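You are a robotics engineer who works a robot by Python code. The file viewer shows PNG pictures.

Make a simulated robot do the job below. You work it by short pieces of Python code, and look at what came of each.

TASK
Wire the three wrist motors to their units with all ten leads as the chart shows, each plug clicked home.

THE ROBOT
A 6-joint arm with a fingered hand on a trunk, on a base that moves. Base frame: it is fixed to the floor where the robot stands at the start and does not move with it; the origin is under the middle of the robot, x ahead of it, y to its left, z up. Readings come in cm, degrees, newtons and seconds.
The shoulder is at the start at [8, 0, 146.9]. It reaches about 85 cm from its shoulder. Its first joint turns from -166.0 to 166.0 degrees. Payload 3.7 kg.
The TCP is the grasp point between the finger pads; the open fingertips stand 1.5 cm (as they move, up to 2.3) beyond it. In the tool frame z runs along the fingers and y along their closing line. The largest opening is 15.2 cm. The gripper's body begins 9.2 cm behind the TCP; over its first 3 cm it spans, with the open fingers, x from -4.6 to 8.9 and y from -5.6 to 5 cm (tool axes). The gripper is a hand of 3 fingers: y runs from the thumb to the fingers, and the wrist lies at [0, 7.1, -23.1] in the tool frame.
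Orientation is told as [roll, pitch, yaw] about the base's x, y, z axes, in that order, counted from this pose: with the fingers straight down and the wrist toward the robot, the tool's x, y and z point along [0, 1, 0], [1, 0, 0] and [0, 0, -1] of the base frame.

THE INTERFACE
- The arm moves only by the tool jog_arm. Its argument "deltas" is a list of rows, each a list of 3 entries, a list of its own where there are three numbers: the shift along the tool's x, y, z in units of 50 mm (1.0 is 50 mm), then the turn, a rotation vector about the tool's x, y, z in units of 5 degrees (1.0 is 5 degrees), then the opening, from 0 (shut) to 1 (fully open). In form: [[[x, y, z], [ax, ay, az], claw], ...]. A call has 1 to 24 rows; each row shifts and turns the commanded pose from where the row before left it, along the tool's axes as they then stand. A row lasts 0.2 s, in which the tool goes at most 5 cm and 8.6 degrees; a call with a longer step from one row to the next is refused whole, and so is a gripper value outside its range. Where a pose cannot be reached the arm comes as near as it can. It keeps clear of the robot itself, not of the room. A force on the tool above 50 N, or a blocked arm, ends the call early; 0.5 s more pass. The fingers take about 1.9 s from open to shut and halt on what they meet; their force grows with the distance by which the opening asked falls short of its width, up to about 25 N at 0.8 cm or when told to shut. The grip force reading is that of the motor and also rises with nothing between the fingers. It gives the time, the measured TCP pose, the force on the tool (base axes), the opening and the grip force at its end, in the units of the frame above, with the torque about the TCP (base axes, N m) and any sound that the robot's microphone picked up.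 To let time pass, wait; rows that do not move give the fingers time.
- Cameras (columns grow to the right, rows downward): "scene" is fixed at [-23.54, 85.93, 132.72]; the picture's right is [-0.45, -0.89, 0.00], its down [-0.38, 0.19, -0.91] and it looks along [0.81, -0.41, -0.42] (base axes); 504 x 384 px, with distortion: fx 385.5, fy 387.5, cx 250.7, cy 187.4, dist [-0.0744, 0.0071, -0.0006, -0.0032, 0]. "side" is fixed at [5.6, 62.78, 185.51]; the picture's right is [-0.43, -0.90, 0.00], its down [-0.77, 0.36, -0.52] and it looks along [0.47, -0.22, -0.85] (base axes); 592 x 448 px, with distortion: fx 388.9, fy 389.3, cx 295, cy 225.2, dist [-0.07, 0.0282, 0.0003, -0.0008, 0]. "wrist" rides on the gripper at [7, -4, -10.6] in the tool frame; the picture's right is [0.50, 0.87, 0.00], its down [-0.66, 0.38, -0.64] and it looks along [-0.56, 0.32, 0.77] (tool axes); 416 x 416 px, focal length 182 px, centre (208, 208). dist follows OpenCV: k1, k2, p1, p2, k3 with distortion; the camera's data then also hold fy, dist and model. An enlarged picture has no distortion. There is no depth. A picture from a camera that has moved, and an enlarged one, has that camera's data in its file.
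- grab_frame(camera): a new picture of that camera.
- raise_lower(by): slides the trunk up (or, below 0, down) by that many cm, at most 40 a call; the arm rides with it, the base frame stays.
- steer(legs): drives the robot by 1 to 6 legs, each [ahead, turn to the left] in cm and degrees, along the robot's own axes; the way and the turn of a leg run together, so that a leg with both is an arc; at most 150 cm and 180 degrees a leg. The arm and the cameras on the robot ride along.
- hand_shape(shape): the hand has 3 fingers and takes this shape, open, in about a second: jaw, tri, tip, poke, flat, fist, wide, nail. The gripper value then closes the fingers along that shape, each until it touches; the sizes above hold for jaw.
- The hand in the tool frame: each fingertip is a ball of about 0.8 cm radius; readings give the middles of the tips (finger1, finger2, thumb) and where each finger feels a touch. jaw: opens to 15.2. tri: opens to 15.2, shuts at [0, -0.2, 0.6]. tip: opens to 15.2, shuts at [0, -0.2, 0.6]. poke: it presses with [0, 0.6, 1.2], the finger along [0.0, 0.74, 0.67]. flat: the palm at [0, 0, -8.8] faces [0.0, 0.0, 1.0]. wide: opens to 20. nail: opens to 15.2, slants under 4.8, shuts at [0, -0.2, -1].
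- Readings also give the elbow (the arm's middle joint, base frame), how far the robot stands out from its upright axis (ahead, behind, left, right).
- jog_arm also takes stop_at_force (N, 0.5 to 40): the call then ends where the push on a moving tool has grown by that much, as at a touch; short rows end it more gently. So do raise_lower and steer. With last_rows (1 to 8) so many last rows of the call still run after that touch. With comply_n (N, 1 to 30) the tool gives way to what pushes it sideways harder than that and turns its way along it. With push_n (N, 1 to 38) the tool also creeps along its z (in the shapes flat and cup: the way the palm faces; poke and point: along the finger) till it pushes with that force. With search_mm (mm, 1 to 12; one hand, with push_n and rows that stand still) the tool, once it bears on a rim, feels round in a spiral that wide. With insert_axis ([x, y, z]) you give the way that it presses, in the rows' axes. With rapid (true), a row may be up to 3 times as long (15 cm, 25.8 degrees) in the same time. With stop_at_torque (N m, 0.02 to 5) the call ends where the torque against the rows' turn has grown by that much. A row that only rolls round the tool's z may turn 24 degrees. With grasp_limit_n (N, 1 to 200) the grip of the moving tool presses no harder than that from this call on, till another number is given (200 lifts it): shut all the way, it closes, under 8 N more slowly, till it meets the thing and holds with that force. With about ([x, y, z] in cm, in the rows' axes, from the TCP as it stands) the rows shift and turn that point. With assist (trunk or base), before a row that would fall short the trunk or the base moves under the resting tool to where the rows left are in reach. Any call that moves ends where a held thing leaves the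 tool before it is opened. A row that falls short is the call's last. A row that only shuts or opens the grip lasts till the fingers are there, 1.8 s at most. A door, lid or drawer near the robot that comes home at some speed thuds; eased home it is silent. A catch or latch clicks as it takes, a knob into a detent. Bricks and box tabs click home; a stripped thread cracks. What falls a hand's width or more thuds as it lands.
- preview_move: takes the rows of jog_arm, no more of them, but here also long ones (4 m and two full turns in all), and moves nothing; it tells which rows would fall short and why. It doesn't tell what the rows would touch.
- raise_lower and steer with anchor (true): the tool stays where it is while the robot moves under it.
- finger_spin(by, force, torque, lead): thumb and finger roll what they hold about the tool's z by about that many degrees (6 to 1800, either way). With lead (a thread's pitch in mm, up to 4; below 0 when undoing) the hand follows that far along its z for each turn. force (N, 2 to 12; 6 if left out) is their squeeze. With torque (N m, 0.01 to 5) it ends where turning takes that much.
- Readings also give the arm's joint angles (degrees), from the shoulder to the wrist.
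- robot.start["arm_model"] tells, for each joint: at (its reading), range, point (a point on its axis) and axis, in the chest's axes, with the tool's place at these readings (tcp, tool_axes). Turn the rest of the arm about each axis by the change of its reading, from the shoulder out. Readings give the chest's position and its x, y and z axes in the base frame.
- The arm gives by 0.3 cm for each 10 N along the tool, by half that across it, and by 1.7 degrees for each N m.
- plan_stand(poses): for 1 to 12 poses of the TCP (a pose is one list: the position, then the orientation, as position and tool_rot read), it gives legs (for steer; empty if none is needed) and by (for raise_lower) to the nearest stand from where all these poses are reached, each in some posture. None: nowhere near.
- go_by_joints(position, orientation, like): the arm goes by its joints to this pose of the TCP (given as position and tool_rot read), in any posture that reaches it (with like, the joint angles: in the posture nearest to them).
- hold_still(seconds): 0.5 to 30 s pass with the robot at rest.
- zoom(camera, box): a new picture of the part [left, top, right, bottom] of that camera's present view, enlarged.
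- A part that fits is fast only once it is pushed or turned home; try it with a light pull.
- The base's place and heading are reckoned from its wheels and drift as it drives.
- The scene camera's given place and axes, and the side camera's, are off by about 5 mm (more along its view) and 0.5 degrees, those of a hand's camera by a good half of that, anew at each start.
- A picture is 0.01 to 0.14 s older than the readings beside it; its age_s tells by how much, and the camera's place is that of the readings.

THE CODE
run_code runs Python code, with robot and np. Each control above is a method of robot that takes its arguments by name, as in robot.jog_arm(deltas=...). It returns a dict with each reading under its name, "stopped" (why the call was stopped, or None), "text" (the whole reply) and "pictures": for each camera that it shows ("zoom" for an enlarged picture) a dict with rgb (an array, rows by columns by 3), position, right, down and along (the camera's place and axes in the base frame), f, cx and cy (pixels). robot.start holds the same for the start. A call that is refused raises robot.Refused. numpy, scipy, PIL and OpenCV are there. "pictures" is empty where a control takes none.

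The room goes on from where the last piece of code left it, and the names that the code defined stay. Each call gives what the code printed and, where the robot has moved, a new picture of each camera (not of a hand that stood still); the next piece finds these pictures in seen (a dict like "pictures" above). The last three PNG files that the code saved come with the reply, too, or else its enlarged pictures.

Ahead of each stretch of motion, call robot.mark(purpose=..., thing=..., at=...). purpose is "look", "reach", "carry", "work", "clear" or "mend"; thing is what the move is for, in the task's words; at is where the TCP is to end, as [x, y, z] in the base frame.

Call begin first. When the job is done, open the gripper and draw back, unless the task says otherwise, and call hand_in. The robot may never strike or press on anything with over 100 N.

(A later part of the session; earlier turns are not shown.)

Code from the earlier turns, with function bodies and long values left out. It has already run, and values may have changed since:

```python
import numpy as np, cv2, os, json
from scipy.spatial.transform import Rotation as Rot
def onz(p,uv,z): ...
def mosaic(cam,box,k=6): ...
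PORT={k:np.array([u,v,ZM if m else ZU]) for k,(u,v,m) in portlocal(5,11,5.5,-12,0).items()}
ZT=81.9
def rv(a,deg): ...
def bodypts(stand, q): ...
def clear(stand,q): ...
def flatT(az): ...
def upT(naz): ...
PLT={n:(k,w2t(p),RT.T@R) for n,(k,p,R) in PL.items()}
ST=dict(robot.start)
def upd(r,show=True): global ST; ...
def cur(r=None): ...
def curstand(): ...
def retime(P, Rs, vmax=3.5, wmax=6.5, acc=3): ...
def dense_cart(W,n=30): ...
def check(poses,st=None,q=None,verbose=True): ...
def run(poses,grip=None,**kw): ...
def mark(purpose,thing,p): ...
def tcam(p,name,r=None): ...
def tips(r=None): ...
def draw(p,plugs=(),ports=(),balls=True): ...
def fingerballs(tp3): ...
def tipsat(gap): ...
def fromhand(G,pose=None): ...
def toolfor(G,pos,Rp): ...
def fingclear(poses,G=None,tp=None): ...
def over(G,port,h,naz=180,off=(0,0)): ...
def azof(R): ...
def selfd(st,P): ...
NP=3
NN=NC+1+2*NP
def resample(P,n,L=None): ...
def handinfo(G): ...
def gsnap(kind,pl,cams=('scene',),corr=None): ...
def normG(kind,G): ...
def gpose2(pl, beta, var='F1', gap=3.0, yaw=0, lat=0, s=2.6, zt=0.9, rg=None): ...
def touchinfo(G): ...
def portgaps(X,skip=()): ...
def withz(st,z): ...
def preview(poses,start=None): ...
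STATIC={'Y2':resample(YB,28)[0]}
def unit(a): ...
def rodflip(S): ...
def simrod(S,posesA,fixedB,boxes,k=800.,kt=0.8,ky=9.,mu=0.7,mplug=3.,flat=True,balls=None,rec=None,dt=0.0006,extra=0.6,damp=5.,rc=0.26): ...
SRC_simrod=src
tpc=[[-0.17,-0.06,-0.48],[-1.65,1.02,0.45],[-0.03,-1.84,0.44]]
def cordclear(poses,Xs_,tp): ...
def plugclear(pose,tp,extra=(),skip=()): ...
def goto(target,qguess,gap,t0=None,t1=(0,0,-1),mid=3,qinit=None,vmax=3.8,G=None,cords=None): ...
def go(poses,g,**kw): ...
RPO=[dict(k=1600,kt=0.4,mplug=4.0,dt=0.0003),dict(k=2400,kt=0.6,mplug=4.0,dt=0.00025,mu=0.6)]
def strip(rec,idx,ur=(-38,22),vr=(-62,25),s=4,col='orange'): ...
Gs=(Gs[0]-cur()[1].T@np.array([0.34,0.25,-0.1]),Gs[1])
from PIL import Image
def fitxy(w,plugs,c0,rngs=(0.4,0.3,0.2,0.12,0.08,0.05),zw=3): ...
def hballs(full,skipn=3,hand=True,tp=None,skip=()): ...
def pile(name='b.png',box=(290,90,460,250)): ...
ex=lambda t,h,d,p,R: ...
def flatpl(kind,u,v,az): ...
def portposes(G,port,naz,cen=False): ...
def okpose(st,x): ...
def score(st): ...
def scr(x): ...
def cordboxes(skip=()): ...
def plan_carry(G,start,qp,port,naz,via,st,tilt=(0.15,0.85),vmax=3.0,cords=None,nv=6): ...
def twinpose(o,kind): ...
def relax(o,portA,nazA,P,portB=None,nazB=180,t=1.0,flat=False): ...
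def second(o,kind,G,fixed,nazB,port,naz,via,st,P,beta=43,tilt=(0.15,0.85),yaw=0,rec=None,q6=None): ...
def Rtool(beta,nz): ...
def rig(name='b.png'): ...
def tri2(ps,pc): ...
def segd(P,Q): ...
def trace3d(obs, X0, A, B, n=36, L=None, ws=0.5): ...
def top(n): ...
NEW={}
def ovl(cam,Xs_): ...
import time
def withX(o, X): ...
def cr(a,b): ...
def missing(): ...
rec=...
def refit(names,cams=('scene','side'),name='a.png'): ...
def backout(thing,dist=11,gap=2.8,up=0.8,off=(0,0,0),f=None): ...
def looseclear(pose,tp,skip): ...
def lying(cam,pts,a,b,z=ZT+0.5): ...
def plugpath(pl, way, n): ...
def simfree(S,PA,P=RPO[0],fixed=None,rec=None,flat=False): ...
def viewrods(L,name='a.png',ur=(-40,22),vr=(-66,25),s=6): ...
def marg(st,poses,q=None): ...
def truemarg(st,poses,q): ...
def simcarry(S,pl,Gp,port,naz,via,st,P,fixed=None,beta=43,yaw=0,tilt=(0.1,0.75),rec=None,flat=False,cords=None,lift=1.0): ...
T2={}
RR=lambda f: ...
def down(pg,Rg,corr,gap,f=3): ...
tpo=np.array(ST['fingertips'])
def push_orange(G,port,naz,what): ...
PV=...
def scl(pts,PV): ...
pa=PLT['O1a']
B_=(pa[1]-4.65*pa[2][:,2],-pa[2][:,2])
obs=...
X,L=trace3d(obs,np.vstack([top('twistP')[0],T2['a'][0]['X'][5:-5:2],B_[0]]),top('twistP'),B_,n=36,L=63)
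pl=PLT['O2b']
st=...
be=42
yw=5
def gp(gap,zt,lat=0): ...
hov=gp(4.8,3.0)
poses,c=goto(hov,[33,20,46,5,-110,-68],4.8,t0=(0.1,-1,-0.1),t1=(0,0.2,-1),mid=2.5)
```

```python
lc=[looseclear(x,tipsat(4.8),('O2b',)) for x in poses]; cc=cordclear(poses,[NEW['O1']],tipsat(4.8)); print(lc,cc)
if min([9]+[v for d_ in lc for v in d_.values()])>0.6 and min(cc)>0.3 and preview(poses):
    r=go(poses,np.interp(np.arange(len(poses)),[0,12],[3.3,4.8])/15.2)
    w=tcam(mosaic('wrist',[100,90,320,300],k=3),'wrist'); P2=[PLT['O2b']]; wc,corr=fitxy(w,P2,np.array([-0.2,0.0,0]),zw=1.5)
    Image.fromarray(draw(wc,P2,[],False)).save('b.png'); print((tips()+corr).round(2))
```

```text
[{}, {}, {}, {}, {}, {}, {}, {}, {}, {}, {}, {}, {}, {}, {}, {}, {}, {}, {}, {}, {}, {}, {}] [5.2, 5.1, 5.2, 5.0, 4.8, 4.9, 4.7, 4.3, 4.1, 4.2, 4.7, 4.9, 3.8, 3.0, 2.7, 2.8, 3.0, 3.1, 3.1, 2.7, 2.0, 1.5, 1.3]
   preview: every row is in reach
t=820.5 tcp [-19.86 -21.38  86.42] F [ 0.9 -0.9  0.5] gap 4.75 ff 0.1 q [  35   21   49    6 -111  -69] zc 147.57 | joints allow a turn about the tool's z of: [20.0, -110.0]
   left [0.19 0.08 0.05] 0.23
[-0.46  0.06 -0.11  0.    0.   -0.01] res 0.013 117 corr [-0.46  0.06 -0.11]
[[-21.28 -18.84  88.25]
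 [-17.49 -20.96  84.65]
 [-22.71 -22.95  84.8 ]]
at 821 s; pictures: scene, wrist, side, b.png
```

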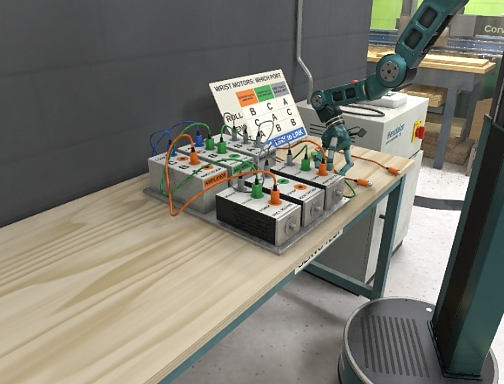

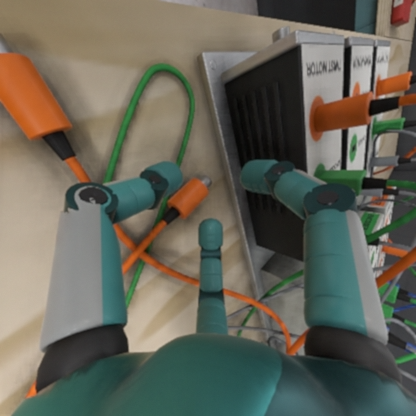

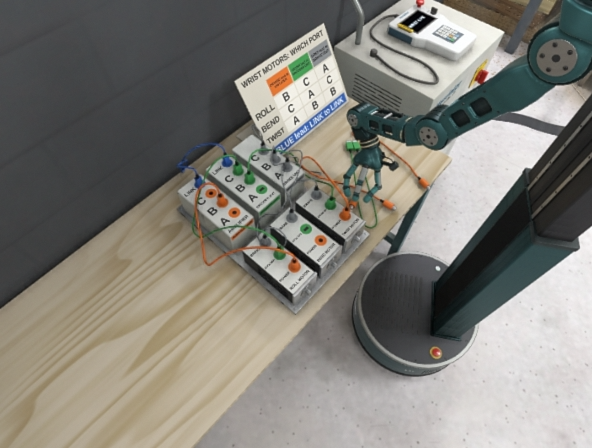

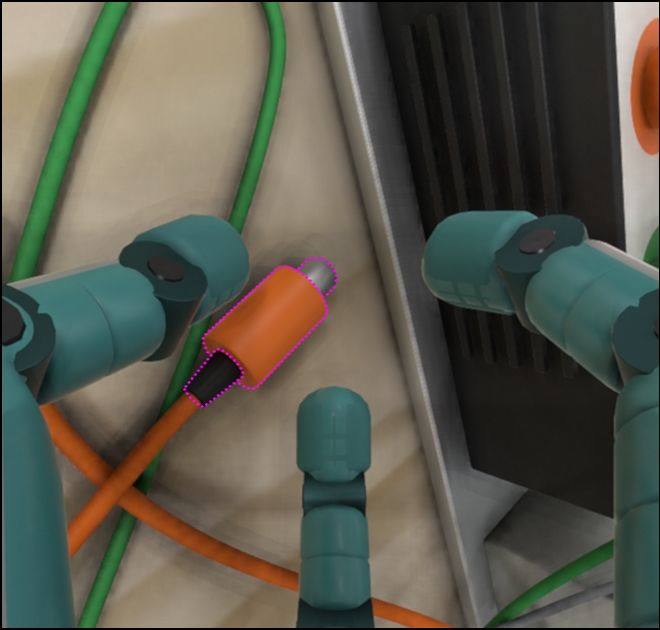

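```python
Sg=np.array([onz(wc,np.array(p_,float),ZT+0.25) for p_ in[(274,40),(268,120),(240,215),(198,340),(165,412),(130,520),(90,620)]]); print(Sg[:,:2].round(2).tolist())
So=np.array([onz(wc,np.array(p_,float),z_) for p_,z_ in[((50,410),ZT+0.5),((120,495),ZT+0.8),((220,552),ZT+1.3),((290,580),ZT+1.8)]]); print(So.round(2).tolist())
for g,lat in((4.8,0),(4.4,0),(4.0,0)):
    x=gp(g,0.9,lat); T=x[0]+tipsat(g)@x[1].T; B=fingerballs(tipsat(g)); P=B[:,:3]@x[1].T+x[0]
    D=resample(Sg,60)[0]; D2=resample(So,30)[0]
    print(g,T.round(2).tolist(),'thumb to strand',np.linalg.norm(segd(T[2:,:2],Sg[:,:2]),axis=1).round(2),'clear',(np.linalg.norm(P[:,None]-D[None],axis=2)-B[:,3:4]-0.25).min().round(2),(np.linalg.norm(P[:,None]-D2[None],axis=2)-B[:,3:4]-0.3).min().round(2))
```

```text
[[-27.15, -17.12], [-25.15, -18.14], [-22.91, -20.1], [-20.11, -22.77], [-18.68, -24.49], [-16.39, -26.61], [-14.48, -28.67]]
[[-20.37, -27.06, 82.4], [-17.52, -26.62, 82.7], [-14.38, -25.03, 83.2], [-12.15, -23.55, 83.7]]
4.8 [[-20.57, -18.89, 86.4], [-16.82, -20.97, 82.8], [-22.07, -22.9, 82.8]] thumb to strand [1.45] clear 0.62 0.14
4.4 [[-20.52, -19.02, 86.18], [-17.01, -20.96, 82.8], [-21.93, -22.78, 82.8]] thumb to strand [1.26] clear 0.45 0.15
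4.0 [[-20.47, -19.14, 85.95], [-17.19, -20.96, 82.8], [-21.79, -22.65, 82.8]] thumb to strand [1.08] clear 0.28 0.16
at 821 s; pictures: none, as the robot has not moved
```

```python
corr=np.array([-0.42,0.06,-0.08]); pg,Rg=gp(4.3,0.9,0)
T=down(pg,Rg,corr,4.3); print(((T-pl[1])@pl[2]).round(2))
if (T[1:,2]-ZT).max()<1.1:
    p,R=cur(); dz=gp(3.1,0.9)[0][2]-pg[2]; print(dz)
    r=run([(p+[0,0,dz*f+0.03],R) for f in(0.35,0.7,1.0)],grip=np.array([3.9,3.5,3.1])/15.2); T=tips()+corr; print(((T-pl[1])@pl[2]).round(2),(T[1:,2]-ZT).round(2))
w=tcam(mosaic('wrist',[130,120,290,290],k=3),'wrist'); wc,corr2=fitxy(w,P2,corr,zw=1); Image.fromarray(draw(wc,P2,[],False)).save('b.png')
```

```text
t=822.8 tcp [-19.13 -21.56  84.25] F [-0.2  0.3  2.4] gap 4.29 ff 0.1 q [  35   28   32    6 -100  -70] zc 147.57 | touch: [-, -, [-0.42, -3.15, 1.59]] ; joints allow a turn about the tool's z of: [0.0, -110.0] ; stopped in row 9: the force on the tool changed by as much as was asked; the commanded pose now lies on the row's line, as far along as the tool got
   left [-0.13  0.19 -0.44] 0.36
   over table [0.78 0.78]
[[ 0.2   3.12  0.18]
 [-2.58 -0.23 -2.55]
 [ 2.38 -0.23 -2.92]]
-0.2229434476432175
t=824.1 tcp [-19.22 -21.31  84.1 ] F [-0.3 -0.4  1. ] gap 3.04 ff 2.1 q [ 35  28  30   6 -99 -70] zc 147.57 | touch: [-, [-1.36, 0.35, 0.44], [-0.38, -1.49, 0.55]] ; joints allow a turn about the tool's z of: [0.0, -110.0]
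   left [ 0.09 -0.26 -0.04] 0.14
[[ 0.02  1.95 -0.86]
 [-1.69  0.19 -2.08]
 [ 1.66  0.07 -2.43]] [1.2  1.08]
[-0.34  0.21 -0.36  0.    0.   -0.  ] res 0.023 52 corr [-0.34  0.21 -0.36]
at 824 s; pictures: scene, wrist, side, b.png
```

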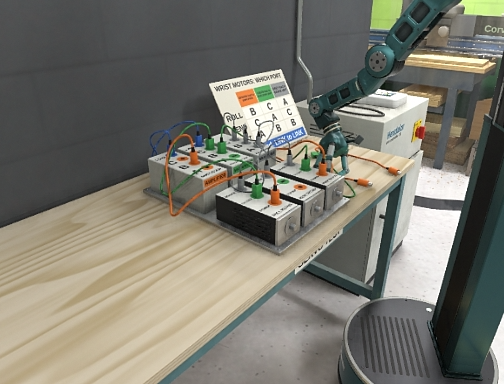

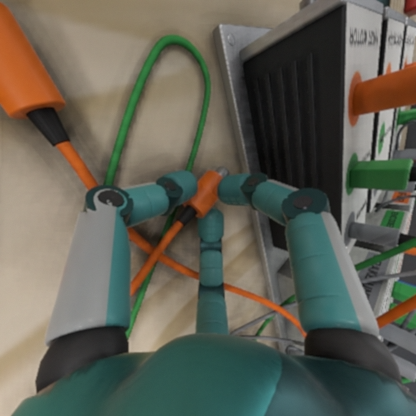

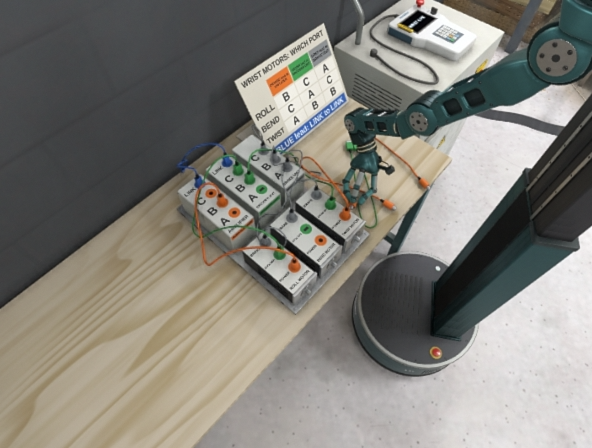

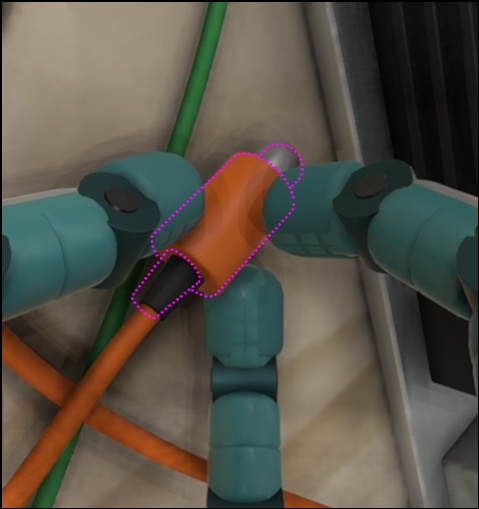

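```python
p,R=cur()
r=run([(p+[0,0,z],R) for z in(-0.2,-0.32,-0.38,-0.38,-0.38)],grip=np.array([3.1,3.1,2.4,1.3,1.3])/15.2,grasp_limit_n=20); print(r['fingertips'])
if ST['finger_gap']>1.7 and ST['finger_force']>8:
    p,R=cur(); mark('carry','second plug of the upper orange lead: lay it aside',np.array([-26,-37,84]))
    ps=[(p+[-0.05*z,-0.3*z,z],rv([0,0,1],2.0*z)@R) for z in(0.6,1.4,2.2,2.9)]; c=check(ps)
    r=run(ps); print(r['fingertips'])
    a0,Ra=fromhand(Gs); G,V=gsnap('orange',('orange',a0+corr,Ra),cams=('side',),corr=corr); G=normG('orange',(G[0]-cur()[1].T@corr,G[1])); handinfo(G); touchinfo(G)
```

```text
t=826.0 tcp [-19.26 -21.5   83.99] F [-3.  -0.9  9.5] gap 2.33 ff 19.8 q [ 35  29  28   6 -98 -70] zc 147.55 | mean force: [-1.55, -1.65, 8.44] ; touch: [[0.54, 0.18, 1.1], [-1.17, 0.4, 0.49], [-0.3, -1.43, 0.55]] ; joints allow a turn about the tool's z of: [0.0, -100.0]
   left [ 0.04  0.2  -0.27] 0.46
[[0.83, 0.49, 0.23], [-1.41, 0.84, 0.42], [0.1, -1.74, 0.41]]
  rows 4 margins [129.  91.  30. 159.   5.  98.] hand 5.5 arm 15.9 maxdq 5 end [  34.   25.   43.    2. -110.  -74.]
t=827.3 tcp [-19.35 -22.21  86.63] F [ 0.2 -0.6 -0.2] gap 2.26 ff 20.3 q [  34   25   43    2 -109  -74] zc 147.55 | touch: [[0.3, -0.03, 0.93], [-1.24, 0.42, 0.41], [-0.33, -1.37, 0.49]] ; joints allow a turn about the tool's z of: [10.0, -100.0]
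   left [-0.05 -0.17  0.26] 0.51
[[0.46, 0.33, 0.15], [-1.41, 0.84, 0.42], [0.1, -1.74, 0.41]]
  fit moved [ 0.28 -0.2   0.06] [-2.7  2.9  9.3] res 0.006
  tips in plug frame [[-0.13, 1.53, -1.99], [-1.67, 0.41, -2.46], [1.29, 0.03, -2.45]] beta 31
  tips in plug frame [[0.02, 1.46, -1.74], [-1.36, 0.15, -2.21], [1.63, 0.17, -2.21]] beta 31
  touches in plug frame [[0.25, 0.79, -1.24], [-0.91, 0.1, -2.25], [1.09, -0.03, -2.23]]
at 827 s; pictures: scene, wrist, side, a.png
```

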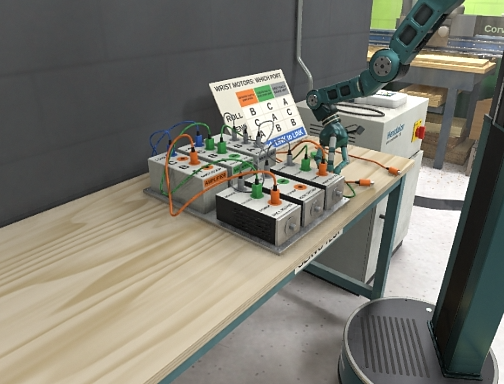

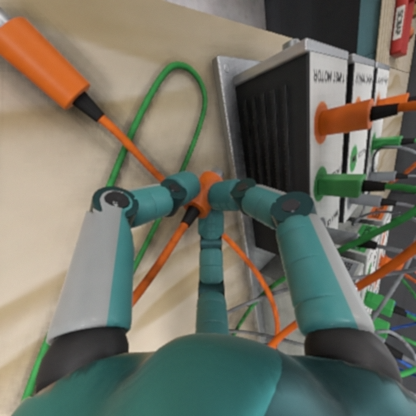

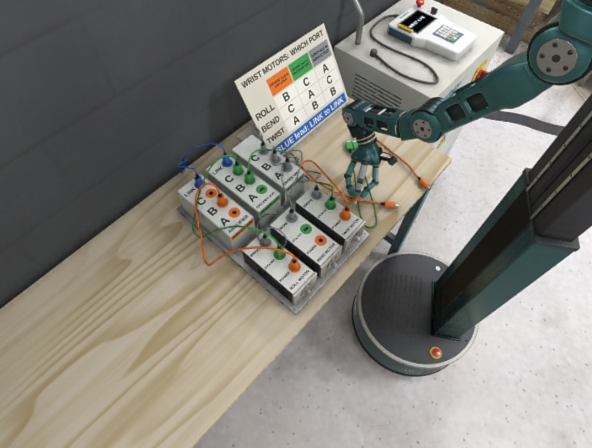

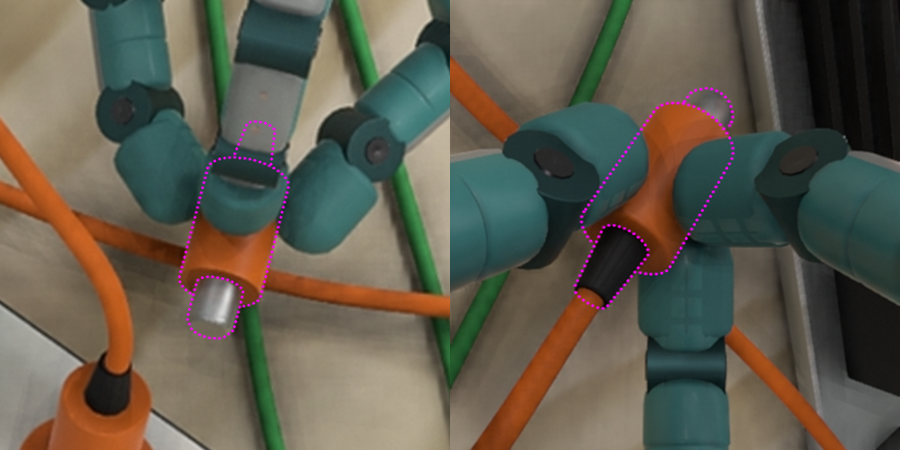

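```python
PLT['O1a']=flatpl('orange',-30.0,-28.3,-170); refit(['O1a'])
p,R=cur(); a0,Ra=fromhand(G); az0=azof(Ra); plv=('orange',a0,flatT(az0)); Gt=((a0-p)@R,R.T@plv[2]); print(a0.round(2),az0)
way=[(-22,-26,85.9,128,0),(-24,-32.5,85.6,143,-2),(-26.5,-35.8,84.4,150,-4),(-27.6,-36.5,83.6,151,-5)]
D=[toolfor(Gt,*y) for y in plugpath(plv,way,40)]
ps=retime(*dense_cart(D),vmax=2.2,wmax=5,acc=2); c=check(ps); print(c['Q'][:,2].round()); lc=[looseclear(x,np.array(ST['fingertips']),('O2b',)) for x in ps]; print(lc)
if c['m']>2 and min([9]+[v for d_ in lc for v in d_.values()])>0.5 and preview(ps):
    r=run(ps); PV=pile()
```

```text
O1a [-30.21 -28.87  82.95] -147.6 res 0.022 moved [-0.21 -0.57  0.  ]
[-20.11 -20.46  85.17] 115.7432393042548
  out of reach at 9 [-25.9 -37.5  84.9]
Traceback (most recent call last):
  File "code550", line 5, in <module>
    ps=retime(*dense_cart(D),vmax=2.2,wmax=5,acc=2); c=check(ps); print(c['Q'][:,2].round()); lc=[looseclear(x,np.array(ST['fingertips']),('O2b',)) for x in ps]; print(lc)
                                                                        ~^^^^^
TypeError: 'NoneType' object is not subscriptable
at 827 s; pictures: a.png
```

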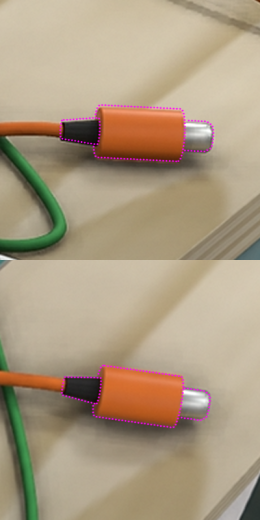

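```python
refit(['O1a'])
way=[(-22,-26,85.9,128,0),(-24,-32.5,85.6,142,0),(-26.5,-35.8,84.4,149,0),(-27.6,-36.5,83.6,150,0)]
D=[toolfor(Gt,*y) for y in plugpath(plv,way,40)]
ps=retime(*dense_cart(D),vmax=2.2,wmax=5,acc=2); c=check(ps); c2=check([(ps[-1][0]+[0,0,-0.9],ps[-1][1])],q=c['Q'][-1]); print(c['Q'][:,2].round()); lc=[looseclear(x,np.array(ST['fingertips']),('O2b',)) for x in ps]; print(lc)
if c['m']>2 and c2 is not None and min([9]+[v for d_ in lc for v in d_.values()])>0.5 and preview(ps):
    r=run(ps); PV=pile()
```

```text
O1a [-30.22 -28.87  82.95] -147.6 res 0.022 moved [-0.01 -0.    0.  ]
  rows 10 margins [120.  88.  40. 138.   5.  57.] hand 6.0 arm 16.5 maxdq 6 end [  44.   22.   44.  -26.  -98. -115.]
  rows 1 margins [120.  90.  37. 138.  20.  59.] hand 5.1 arm 15.6 maxdq 5 end [  44.   24.   39.  -26.  -95. -113.]
[44. 45. 45. 44. 42. 42. 42. 43. 44. 44.]
[{}, {}, {}, {}, {}, {}, {}, {}, {}, {}]
   preview: every row is in reach
t=829.6 tcp [-25.88 -37.61  85.1 ] F [ 0.1 -0.1 -0.8] gap 2.21 ff 20.3 q [  44   23   42  -26  -98 -114] zc 147.55 | touch: [[0.16, -0.02, 0.75], [-1.2, 0.4, 0.39], [-0.27, -1.36, 0.55]] ; joints allow a turn about the tool's z of: [10.0, -60.0]
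   left [-0.1   0.1  -0.04] 0.17
at 830 s; pictures: scene, wrist, side, a.png, b.png
```

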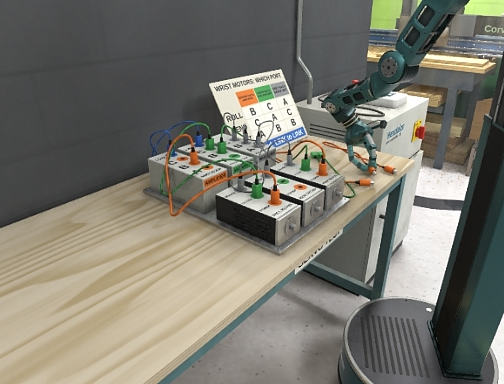

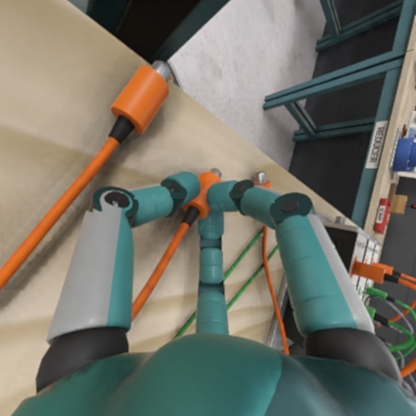

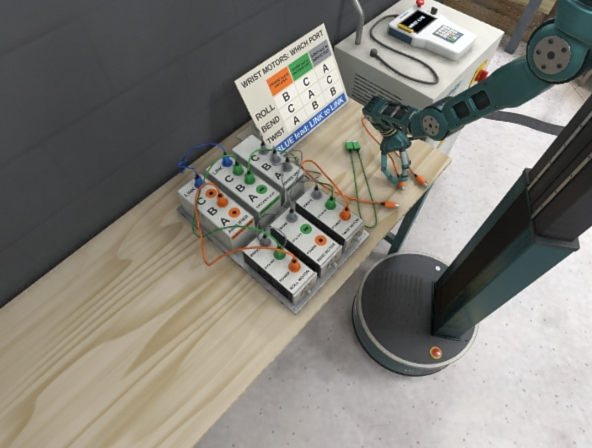

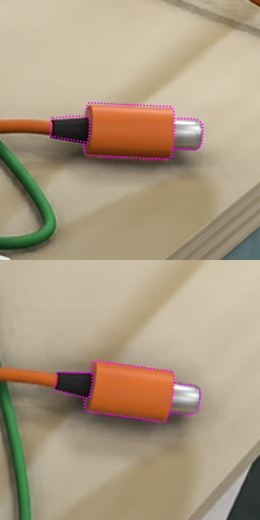

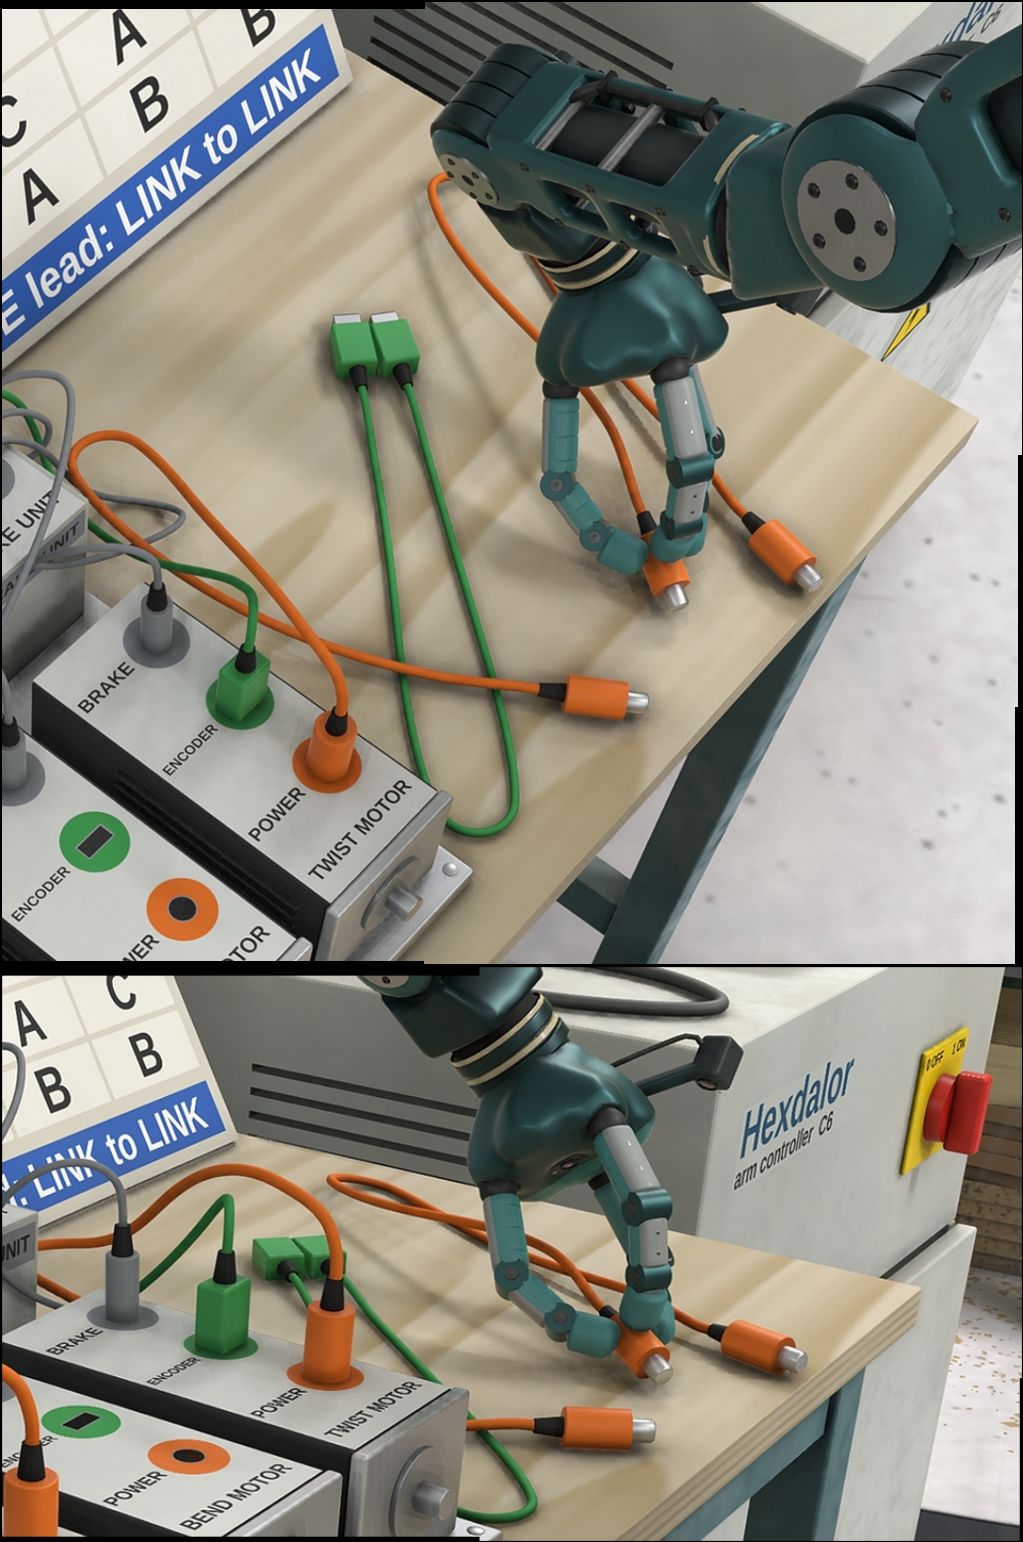

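```python
p,R=cur()
r=run([(p+[0,0,-z],R) for z in(0.3,0.55,0.75,0.9,1.05,1.2)],stop_at_force=2.5); print((tips()[:,2]-ZT).round(2))
if r['stopped'] or (tips()[1:,2].mean()-ZT)<1.1:
    p,R=cur(); mark('clear','orange plug laid aside',p+[0,0,4])
    r=run([(p+[0,0,0.05],R),(p+[0,0,0.15],R)],grip=np.array([2.8,3.3])/15.2)
```

```text
t=830.9 tcp [-25.93 -37.57  84.5 ] F [ 0.6 -0.3  0.9] gap 2.11 ff 19.5 q [  44   24   39  -26  -96 -114] zc 147.55 | touch: [[0.11, -0.04, 0.91], [-1.19, 0.51, 0.47], [-0.33, -1.42, 0.5]] ; joints allow a turn about the tool's z of: [10.0, -60.0] ; stopped in row 4: the force on the tool changed by as much as was asked; the commanded pose now lies on the row's line, as far along as the tool got
   left [ 0.05 -0.04 -0.6 ] 0.1
[2.89 1.62 1.75]
t=832.4 tcp [-25.96 -37.59  84.65] F [ 0.4  0.8 -0.8] gap 3.33 ff 0.1 q [  44   24   41  -26  -96 -114] zc 147.55 | joints allow a turn about the tool's z of: [10.0, -60.0]
   left [0.03 0.02 0.  ] 0.15
at 832 s; pictures: scene, wrist, side
```

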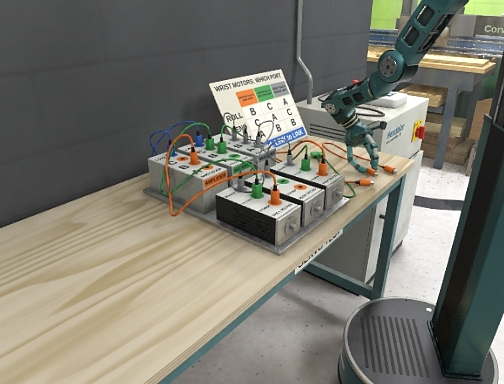

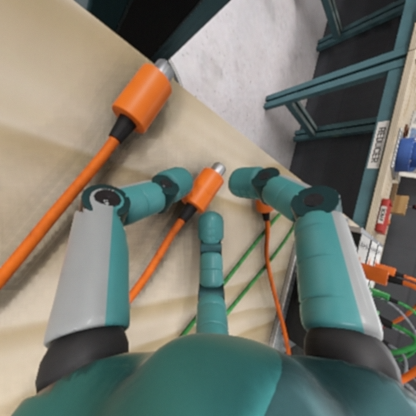

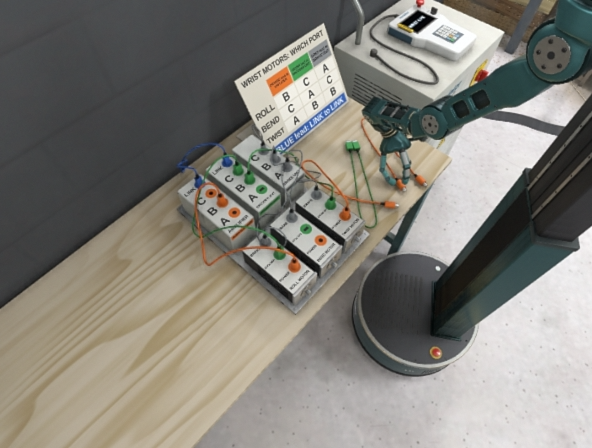

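```python
PLT['O2b']=flatpl('orange',-28.2,-36.6,152); PLT['O2a']=flatpl('orange',-32.6,-42.8,162); refit(['O2b','O2a','O1a'])
pl=PLT['O1a']
for zc in(141,143,144.5,146,147.5):
    st=withz(curstand(),zc); row=[]
    for yw in(0,-12,-22):
        x=gpose2(pl,44,gap=3.1,s=2.3,yaw=yw); o=okpose(st,x); o2=okpose(st,(x[0]+[0,0,3.3],x[1])); row.append(None if o is None else (int(o[0]),None if o2 is None else int(o2[0]),np.round(clear(st,o[1]),1).tolist()))
    row2=[]
    for nz in(180,195,210,225,240):
        x=over(Gs,'ampA',-0.8,nz); o=okpose(st,x); row2.append(None if o is None else (int(o[0]),int(o[1][2])))
    print(zc,row,row2)
for nz in(180,195,210,225,240):
    x=over(Gs,'ampA',0,nz); print(nz,plugclear(x,tpo),{k_:cordclear([x],[STATIC[k_]],tpo)[0] for k_ in STATIC})
for yw in(0,-12,-22):
    x=gpose2(pl,44,gap=3.1,s=2.3,yaw=yw); print(yw,okpose(curstand(),x)[1].round(),plugclear(x,tipsat(3.1)),cordclear([x],[STATIC['O1']],tipsat(3.1)))
```

```text
O2b [-28.47 -36.33  82.95] 154.8 res 0.014 moved [-0.27  0.27  0.  ]
O2a [-32.48 -42.77  82.95] 163.7 res 0.016 moved [0.12 0.03 0.  ]
O1a [-30.21 -28.88  82.95] -147.1 res 0.025 moved [ 0.01 -0.01  0.  ]
141 [(9, 4, [1.3, 1.3]), (6, 0, [2.3, 2.3]), (3, None, [3.8, 3.8])] [None, None, (23, 43), (37, 57), (43, 63)]
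143 [(13, 7, [1.3, 1.3]), (10, 3, [2.3, 2.3]), (7, 1, [3.8, 3.8])] [None, None, (15, 35), (32, 52), (38, 58)]
144.5 [(16, 10, [1.3, 1.3]), (13, 6, [2.3, 2.3]), (10, 4, [3.8, 3.8])] [None, None, (5, 25), (26, 46), (34, 54)]
146 [(19, 13, [1.3, 1.3]), (16, 9, [2.3, 2.3]), (14, 7, [3.8, 3.8])] [None, None, None, (20, 40), (29, 49)]
147.5 [(22, 15, [1.3, 1.3]), (20, 12, [2.3, 2.3]), (17, 10, [3.8, 3.8])] [None, None, None, (12, 32), (23, 43)]
180 2.9 {'Y2': 3.5, 'Y1': 6.3, 'B': 13.9, 'G1': 1.6, 'G2': 7.9, 'O3': 4.4, 'Y3': 11.8, 'O1': 17.6}
195 2.5 {'Y2': 3.9, 'Y1': 5.1, 'B': 13.4, 'G1': 2.9, 'G2': 7.2, 'O3': 4.0, 'Y3': 9.9, 'O1': 16.6}
210 1.9 {'Y2': 4.0, 'Y1': 5.0, 'B': 12.9, 'G1': 2.7, 'G2': 6.9, 'O3': 3.4, 'Y3': 9.1, 'O1': 16.7}
225 1.4 {'Y2': 4.3, 'Y1': 6.0, 'B': 11.8, 'G1': 2.5, 'G2': 6.5, 'O3': 2.7, 'Y3': 6.8, 'O1': 17.7}
240 0.9 {'Y2': 4.6, 'Y1': 6.0, 'B': 10.8, 'G1': 2.7, 'G2': 4.0, 'O3': 2.0, 'Y3': 5.6, 'O1': 16.9}
0 [   2.    8.   65.  -35.  -93. -133.] 3.8 [0.7]
-12 [   7.   10.   61.  -33.  -95. -127.] 4.8 [1.6]
-22 [  11.   12.   59.  -30.  -98. -122.] 6.3 [2.9]
at 833 s; pictures: a.png
```

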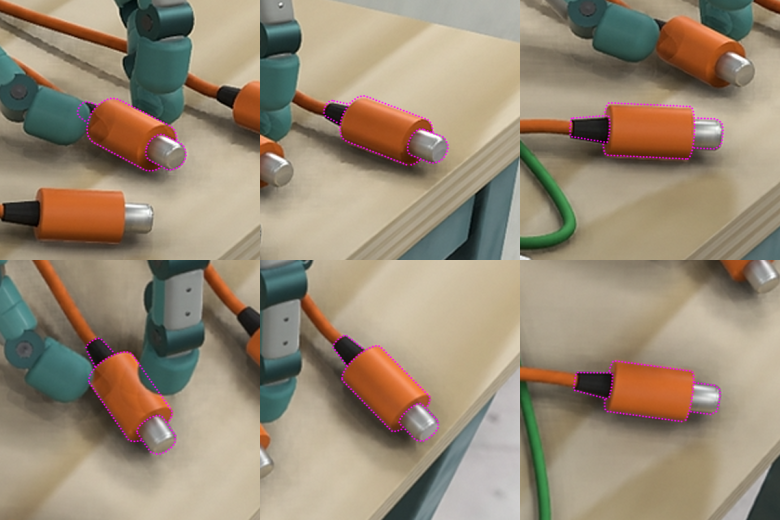

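```python
pa=PLT['O1a']; B_=(pa[1]-4.65*pa[2][:,2],-pa[2][:,2])
obs=[(PV[0],[(341,690),(325,650),(290,605),(240,550),(190,495),(140,450),(105,435),(78,447),(72,475),(100,520),(150,565),(220,610),(300,643),(400,672),(470,683)]),(PV[1],scl([(328,1225),(290,1185),(230,1168),(180,1183),(140,1220),(100,1243),(45,1248),(40,1278),(80,1310),(470,1424)],PV))]
X,L=trace3d(obs,np.vstack([NEW['O1'][:-6],[(-17,-20,83.5),(-22,-24,83)],B_[0]]),top('twistP'),B_,n=36,L=63); NEW['O1']=X; print(L,X[::2].round().astype(int).tolist())
def rodX(C,dA,dB):
    C=resample(C,NN-2*NP)[0]; return np.vstack([[C[0]+dA*1.5*(NP-i) for i in range(NP)],C,[C[-1]+dB*1.5*(i+1) for i in range(NP)]])
S1=rodflip(withX(T2['a'][0],rodX(X,np.array([0,0,-1.]),pa[2][:,2]))); STATIC.pop('O1',None)
def simsecond(S,pl,Gp,port,naz,via,st,P,fixed,beta=44,yaw=0,tilt=(0.1,0.75),rec=None,flat=False,cords=None):
    pg,Rg=gpose2(pl,beta,gap=3.0,s=2.3,yaw=yaw); start=(pg+[0,0,1.5],Rg); qp=okpose(st,start)[1]
    Dn,full,c=plan_carry(Gp,start,qp,port,naz,via,st,tilt=tilt,cords=cords)
    print('  ',[fromhand(Gp,x)[0].round().astype(int).tolist() for x in full[::3]],'self',min((selfd(st,bodypts(st,q)[0])-bodypts(st,q)[1]).min().round(1) for q in c['Q']))
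    X=S['X']; tt=unit((X[0]-X[3])[None])[0]; n=S['N'][0]-tt*(S['N'][0]@tt); n/=np.linalg.norm(n); R1=np.stack([np.cross(n,tt),n,tt],1)
    a0=fromhand(Gp,start); R1b=Rot.from_rotvec(np.cross(tt,a0[1][:,2])).as_matrix()@R1; Gm=(Gp[0],start[1].T@R1b)
    fl=full+[over(Gp,port,h,naz) for h in(1.5,0.7,0,0)]; PA=[(X[0]+0.1*tt,R1),fromhand(Gm,start)]+[fromhand(Gm,x) for x in fl]
    o=simrod(S,PA,(PORT[fixed[0]],upT(fixed[1])),cordboxes([fixed[0],port]),balls=hballs([start,start]+fl,tp=tpc),flat=flat,rec=rec,**P)
    o2=simrod(o,[PA[-1]]*2,(PORT[fixed[0]],upT(fixed[1])),cordboxes([fixed[0],port]),balls=hballs(None,hand=False),flat=flat,extra=0.8,**P)
    print('  ',o2['X'][::3].round().astype(int).tolist(),portgaps(o2['X'],[port])); return o,o2,full
st=curstand(); t0=time.time(); T3={}
for nm,(naz_,via) in {'a':(232,[(-28,-27,90),(-22,-20,99),(-14,-8,105),(-6,5,104.5),(-1,10.3,99.5)]),'b':(232,[(-30,-27,90),(-29,-16,99),(-22,-2,103),(-10,8,104),(-1.5,10.8,99.5)])}.items():
    rec=[]; T3[nm]=simsecond(S1,PLT['O1a'],Gs,'ampA',naz_,via,st,RPO[0],('twistP',191),yaw=-10,rec=rec)+(rec,); print(time.time()-t0)
viewrods([[T3[k_][1]['X'],T3[k_][0]['X']] for k_ in T3],s=8,vr=(-35,28))
```

```text
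63.57369236372926 [[-23, -11, 95], [-21, -12, 97], [-18, -12, 98], [-15, -14, 97], [-12, -15, 95], [-9, -17, 93], [-7, -19, 91], [-5, -21, 89], [-1, -21, 88], [0, -19, 88], [-2, -16, 88], [-6, -16, 87], [-9, -17, 86], [-12, -18, 85], [-15, -20, 84], [-19, -21, 83], [-22, -23, 83], [-25, -25, 83]]
  rows 23 margins [138.  71.  44. 105.   5.  27.] hand 3.5 arm 3.7 maxdq 8 end [-15.  34.  53. -49. -45. -94.]
   [[-30, -28, 85], [-27, -26, 92], [-22, -21, 98], [-18, -15, 103], [-14, -7, 105], [-8, 1, 105], [-3, 8, 102], [0, 11, 96]] self 7.5
code554:16: RuntimeWarning: invalid value encountered in cast
  print('  ',o2['X'][::3].round().astype(int).tolist(),portgaps(o2['X'],[port])); return o,o2,full
Traceback (most recent call last):
  File "code554", line 19, in <module>
    rec=[]; T3[nm]=simsecond(S1,PLT['O1a'],Gs,'ampA',naz_,via,st,RPO[0],('twistP',191),yaw=-10,rec=rec)+(rec,); print(time.time()-t0)
                   ~~~~~~~~~^^^^^^^^^^^^^^^^^^^^^^^^^^^^^^^^^^^^^^^^^^^^^^^^^^^^^^^^^^^^^^^^^^^^^^^^^^^
  File "code554", line 16, in simsecond
    print('  ',o2['X'][::3].round().astype(int).tolist(),portgaps(o2['X'],[port])); return o,o2,full
                                                         ~~~~~~~~^^^^^^^^^^^^^^^^
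  File "code77", line 3, in portgaps
    D=resample(X[NP:-NP],200)[0]; o={}
      ~~~~~~~~^^^^^^^^^^^^^^^
  File "code43", line 6, in resample
    D=CubicSpline(s,P)(np.linspace(0,s[-1],400)); s=np.r_[0,np.cumsum(np.linalg.norm(np.diff(D,axis=0),axis=1))]
      ~~~~~~~~~~~^^^^^
ValueError: `x` must contain only finite values.
at 833 s; pictures: none, as the robot has not moved
```

```python
print([np.isfinite(x).all() for x in rec][:60]); print(np.linalg.norm(np.diff(S1['X'],axis=0),axis=1).round(2))
print(S1['N'][[0,1,2,-3,-2,-1]].round(2),upT(191).round(2))
```

```text
[np.True_, np.True_, np.True_, np.True_, np.True_, np.True_, np.True_, np.True_, np.True_, np.False_, np.False_, np.False_, np.False_, np.False_, np.False_, np.False_, np.False_, np.False_, np.False_, np.False_, np.False_, np.False_, np.False_, np.False_, np.False_, np.False_, np.False_, np.False_, np.False_, np.False_, np.False_, np.False_, np.False_]
[1.5  1.5  1.5  1.52 1.52 1.52 1.52 1.52 1.52 1.52 1.52 1.52 1.52 1.52
 1.52 1.52 1.52 1.52 1.52 1.52 1.52 1.51 1.51 1.49 1.47 1.5  1.51 1.52
 1.52 1.52 1.52 1.52 1.52 1.52 1.52 1.52 1.52 1.52 1.52 1.52 1.52 1.52
 1.51 1.51 1.5  1.5  1.5  1.5 ]
[[-0.54  0.84  0.08]
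 [-0.54  0.84  0.08]
 [-0.54  0.84  0.09]
 [-0.94 -0.36  0.  ]
 [-0.91 -0.42  0.  ]
 [-0.91 -0.42  0.  ]] [[ 0.19 -0.98  0.  ]
 [-0.98 -0.19  0.  ]
 [ 0.    0.   -1.  ]]
at 833 s; pictures: none, as the robot has not moved
```

```python
for x in rec[4:9:2]: print(x[::4].round().astype(int).tolist())
P_=dict(RPO[0]); P_['dt']=0.00018; t0=time.time()
for nm,(naz_,via) in {'a':(232,[(-28,-27,90),(-22,-20,99),(-14,-8,105),(-6,5,104.5),(-1,10.3,99.5)])}.items():
    rec=[]; T3[nm]=simsecond(S1,PLT['O1a'],Gs,'ampA',naz_,via,st,P_,('twistP',205),yaw=-10,rec=rec)+(rec,); print(time.time()-t0)
strip(rec,np.linspace(0,len(rec)-1,8).astype(int),vr=(-40,28),s=5)
```

```text
code556:1: RuntimeWarning: invalid value encountered in cast
  for x in rec[4:9:2]: print(x[::4].round().astype(int).tolist())
[[-28, -27, 90], [-9223372036854775808, -9223372036854775808, -9223372036854775808], [-9223372036854775808, -9223372036854775808, -9223372036854775808], [-9223372036854775808, -9223372036854775808, -9223372036854775808], [-9223372036854775808, -9223372036854775808, -9223372036854775808], [-9223372036854775808, -9223372036854775808, -9223372036854775808], [-9223372036854775808, -9223372036854775808, -9223372036854775808], [-9223372036854775808, -9223372036854775808, -9223372036854775808], [-9223372036854775808, -9223372036854775808, -9223372036854775808], [-9223372036854775808, -9223372036854775808, -9223372036854775808], [-9223372036854775808, -9223372036854775808, -9223372036854775808], [-9223372036854775808, -9223372036854775808, -9223372036854775808], [-23, -11, 90]]
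[[-25, -25, 94], [-9223372036854775808, -9223372036854775808, -9223372036854775808], [-9223372036854775808, -9223372036854775808, -9223372036854775808], [-9223372036854775808, -9223372036854775808, -9223372036854775808], [-9223372036854775808, -9223372036854775808, -9223372036854775808], [-9223372036854775808, -9223372036854775808, -9223372036854775808], [-9223372036854775808, -9223372036854775808, -9223372036854775808], [-9223372036854775808, -9223372036854775808, -9223372036854775808], [-9223372036854775808, -9223372036854775808, -9223372036854775808], [-9223372036854775808, -9223372036854775808, -9223372036854775808], [-9223372036854775808, -9223372036854775808, -9223372036854775808], [-9223372036854775808, -9223372036854775808, -9223372036854775808], [-23, -11, 90]]
[[-22, -21, 98], [-9223372036854775808, -9223372036854775808, -9223372036854775808], [-9223372036854775808, -9223372036854775808, -9223372036854775808], [-9223372036854775808, -9223372036854775808, -9223372036854775808], [-9223372036854775808, -9223372036854775808, -9223372036854775808], [-9223372036854775808, -9223372036854775808, -9223372036854775808], [-9223372036854775808, -9223372036854775808, -9223372036854775808], [-9223372036854775808, -9223372036854775808, -9223372036854775808], [-9223372036854775808, -9223372036854775808, -9223372036854775808], [-9223372036854775808, -9223372036854775808, -9223372036854775808], [-9223372036854775808, -9223372036854775808, -9223372036854775808], [-9223372036854775808, -9223372036854775808, -9223372036854775808], [-23, -11, 90]]
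  rows 23 margins [138.  71.  44. 105.   5.  27.] hand 3.5 arm 3.7 maxdq 8 end [-15.  34.  53. -49. -45. -94.]
   [[-30, -28, 85], [-27, -26, 92], [-22, -21, 98], [-18, -15, 103], [-14, -7, 105], [-8, 1, 105], [-3, 8, 102], [0, 11, 96]] self 7.5
   [[0, 11, 93], [0, 11, 97], [-2, 8, 100], [-4, 5, 101], [-7, 1, 99], [-10, -2, 98], [-13, -5, 96], [-16, -7, 93], [-19, -10, 93], [-16, -12, 95], [-13, -12, 98], [-13, -11, 102], [-17, -11, 105], [-21, -11, 103], [-23, -11, 99], [-23, -11, 94], [-23, -11, 90]] {}
90.6419370174408
at 833 s; pictures: a.png
```

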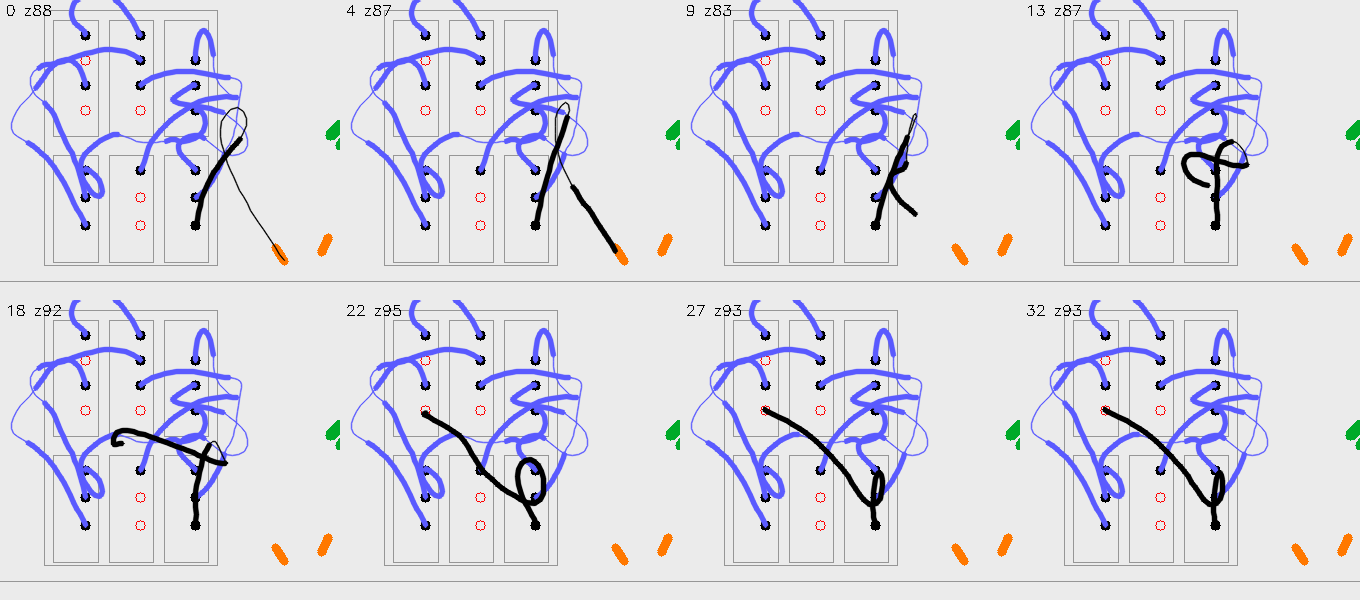

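```python
s2=SRC_simrod.replace("def simrod(","def simrod2(").replace("            if balls is not None: Bc=balls(t)","            d=Y[:,None]-Y[None]; si,sj=np.nonzero(((d*d).sum(2)<4.0)&FAR)\n            if balls is not None: Bc=balls(t)").replace("        V=(Y-X)/dt; X=Y","        if len(si):\n            d=Y[si]-Y[sj]; L=np.sqrt(dt_(d,d))+1e-9; pen=np.clip(1.3-L,0,0.02); np.add.at(Y,si,d*(0.3*pen/L*(w[si]>0))[:,None])\n        V=(Y-X)/dt; X=Y")
FAR=np.abs(np.arange(NN)[:,None]-np.arange(NN)[None])>4
exec(s2); SRC2=s2; simrod_old=simrod; simrod=simrod2
P_=dict(RPO[0]); P_['dt']=0.0002; t0=time.time()
for nm,(naz_,via) in {'c':(232,[(-27,-28,89),(-17,-28,96),(-4,-24,103),(-2,-12,107),(-6,2,106),(-2,10,100)])}.items():
    rec=[]; T3[nm]=simsecond(S1,PLT['O1a'],Gs,'ampA',naz_,via,st,P_,('twistP',205),yaw=-10,rec=rec,tilt=(0.05,0.5))+(rec,); print(time.time()-t0)
strip(rec,np.linspace(0,len(rec)-1,12).astype(int),vr=(-40,28),s=5)
```

```text
rows 28 margins [143.  74.  51. 114.   6.  40.] hand 4.0 arm 4.0 maxdq 10 end [-15.  34.  53. -49. -45. -94.]
   [[-30, -28, 85], [-25, -28, 91], [-17, -28, 95], [-9, -27, 100], [-3, -23, 104], [-2, -14, 107], [-3, -6, 107], [-5, 3, 105], [-3, 10, 100], [0, 11, 95]] self 7.5
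   [[0, 11, 93], [0, 11, 97], [0, 9, 101], [1, 5, 103], [2, 1, 103], [3, -3, 102], [4, -7, 100], [6, -11, 98], [5, -14, 95], [1, -13, 95], [-3, -12, 97], [-8, -12, 98], [-12, -11, 99], [-16, -11, 100], [-21, -11, 98], [-23, -11, 94], [-23, -11, 90]] {}
87.16278195381165
at 833 s; pictures: a.png
```

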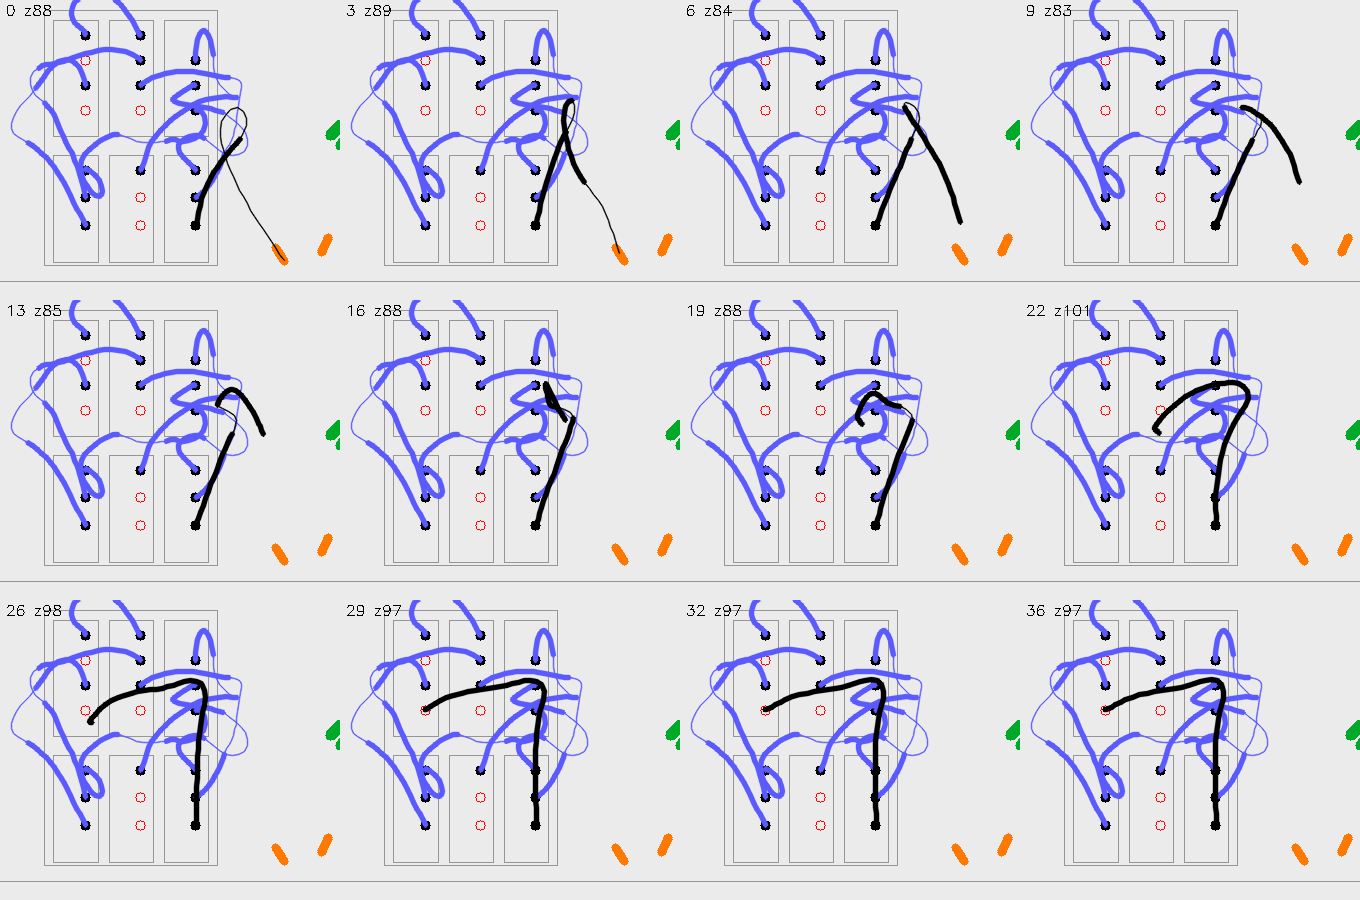

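```python
t0=time.time()
for nm,(naz_,via) in {'a':(232,[(-28,-27,90),(-22,-20,99),(-14,-8,105),(-6,5,104.5),(-1,10.3,99.5)])}.items():
    rec=[]; T3[nm]=simsecond(S1,PLT['O1a'],Gs,'ampA',naz_,via,st,P_,('twistP',205),yaw=-10,rec=rec)+(rec,); print(time.time()-t0)
strip(rec,np.linspace(0,len(rec)-1,12).astype(int),vr=(-40,28),s=5)
```

```text
rows 23 margins [138.  71.  44. 105.   5.  27.] hand 3.5 arm 3.7 maxdq 8 end [-15.  34.  53. -49. -45. -94.]
   [[-30, -28, 85], [-27, -26, 92], [-22, -21, 98], [-18, -15, 103], [-14, -7, 105], [-8, 1, 105], [-3, 8, 102], [0, 11, 96]] self 7.5
   [[0, 11, 93], [0, 11, 97], [0, 10, 102], [0, 6, 105], [0, 2, 106], [1, -2, 106], [3, -6, 105], [5, -10, 103], [5, -12, 99], [1, -11, 99], [-3, -10, 100], [-8, -10, 101], [-12, -10, 101], [-17, -11, 100], [-21, -11, 98], [-23, -11, 94], [-23, -11, 90]] {}
88.3622407913208
at 833 s; pictures: a.png
```

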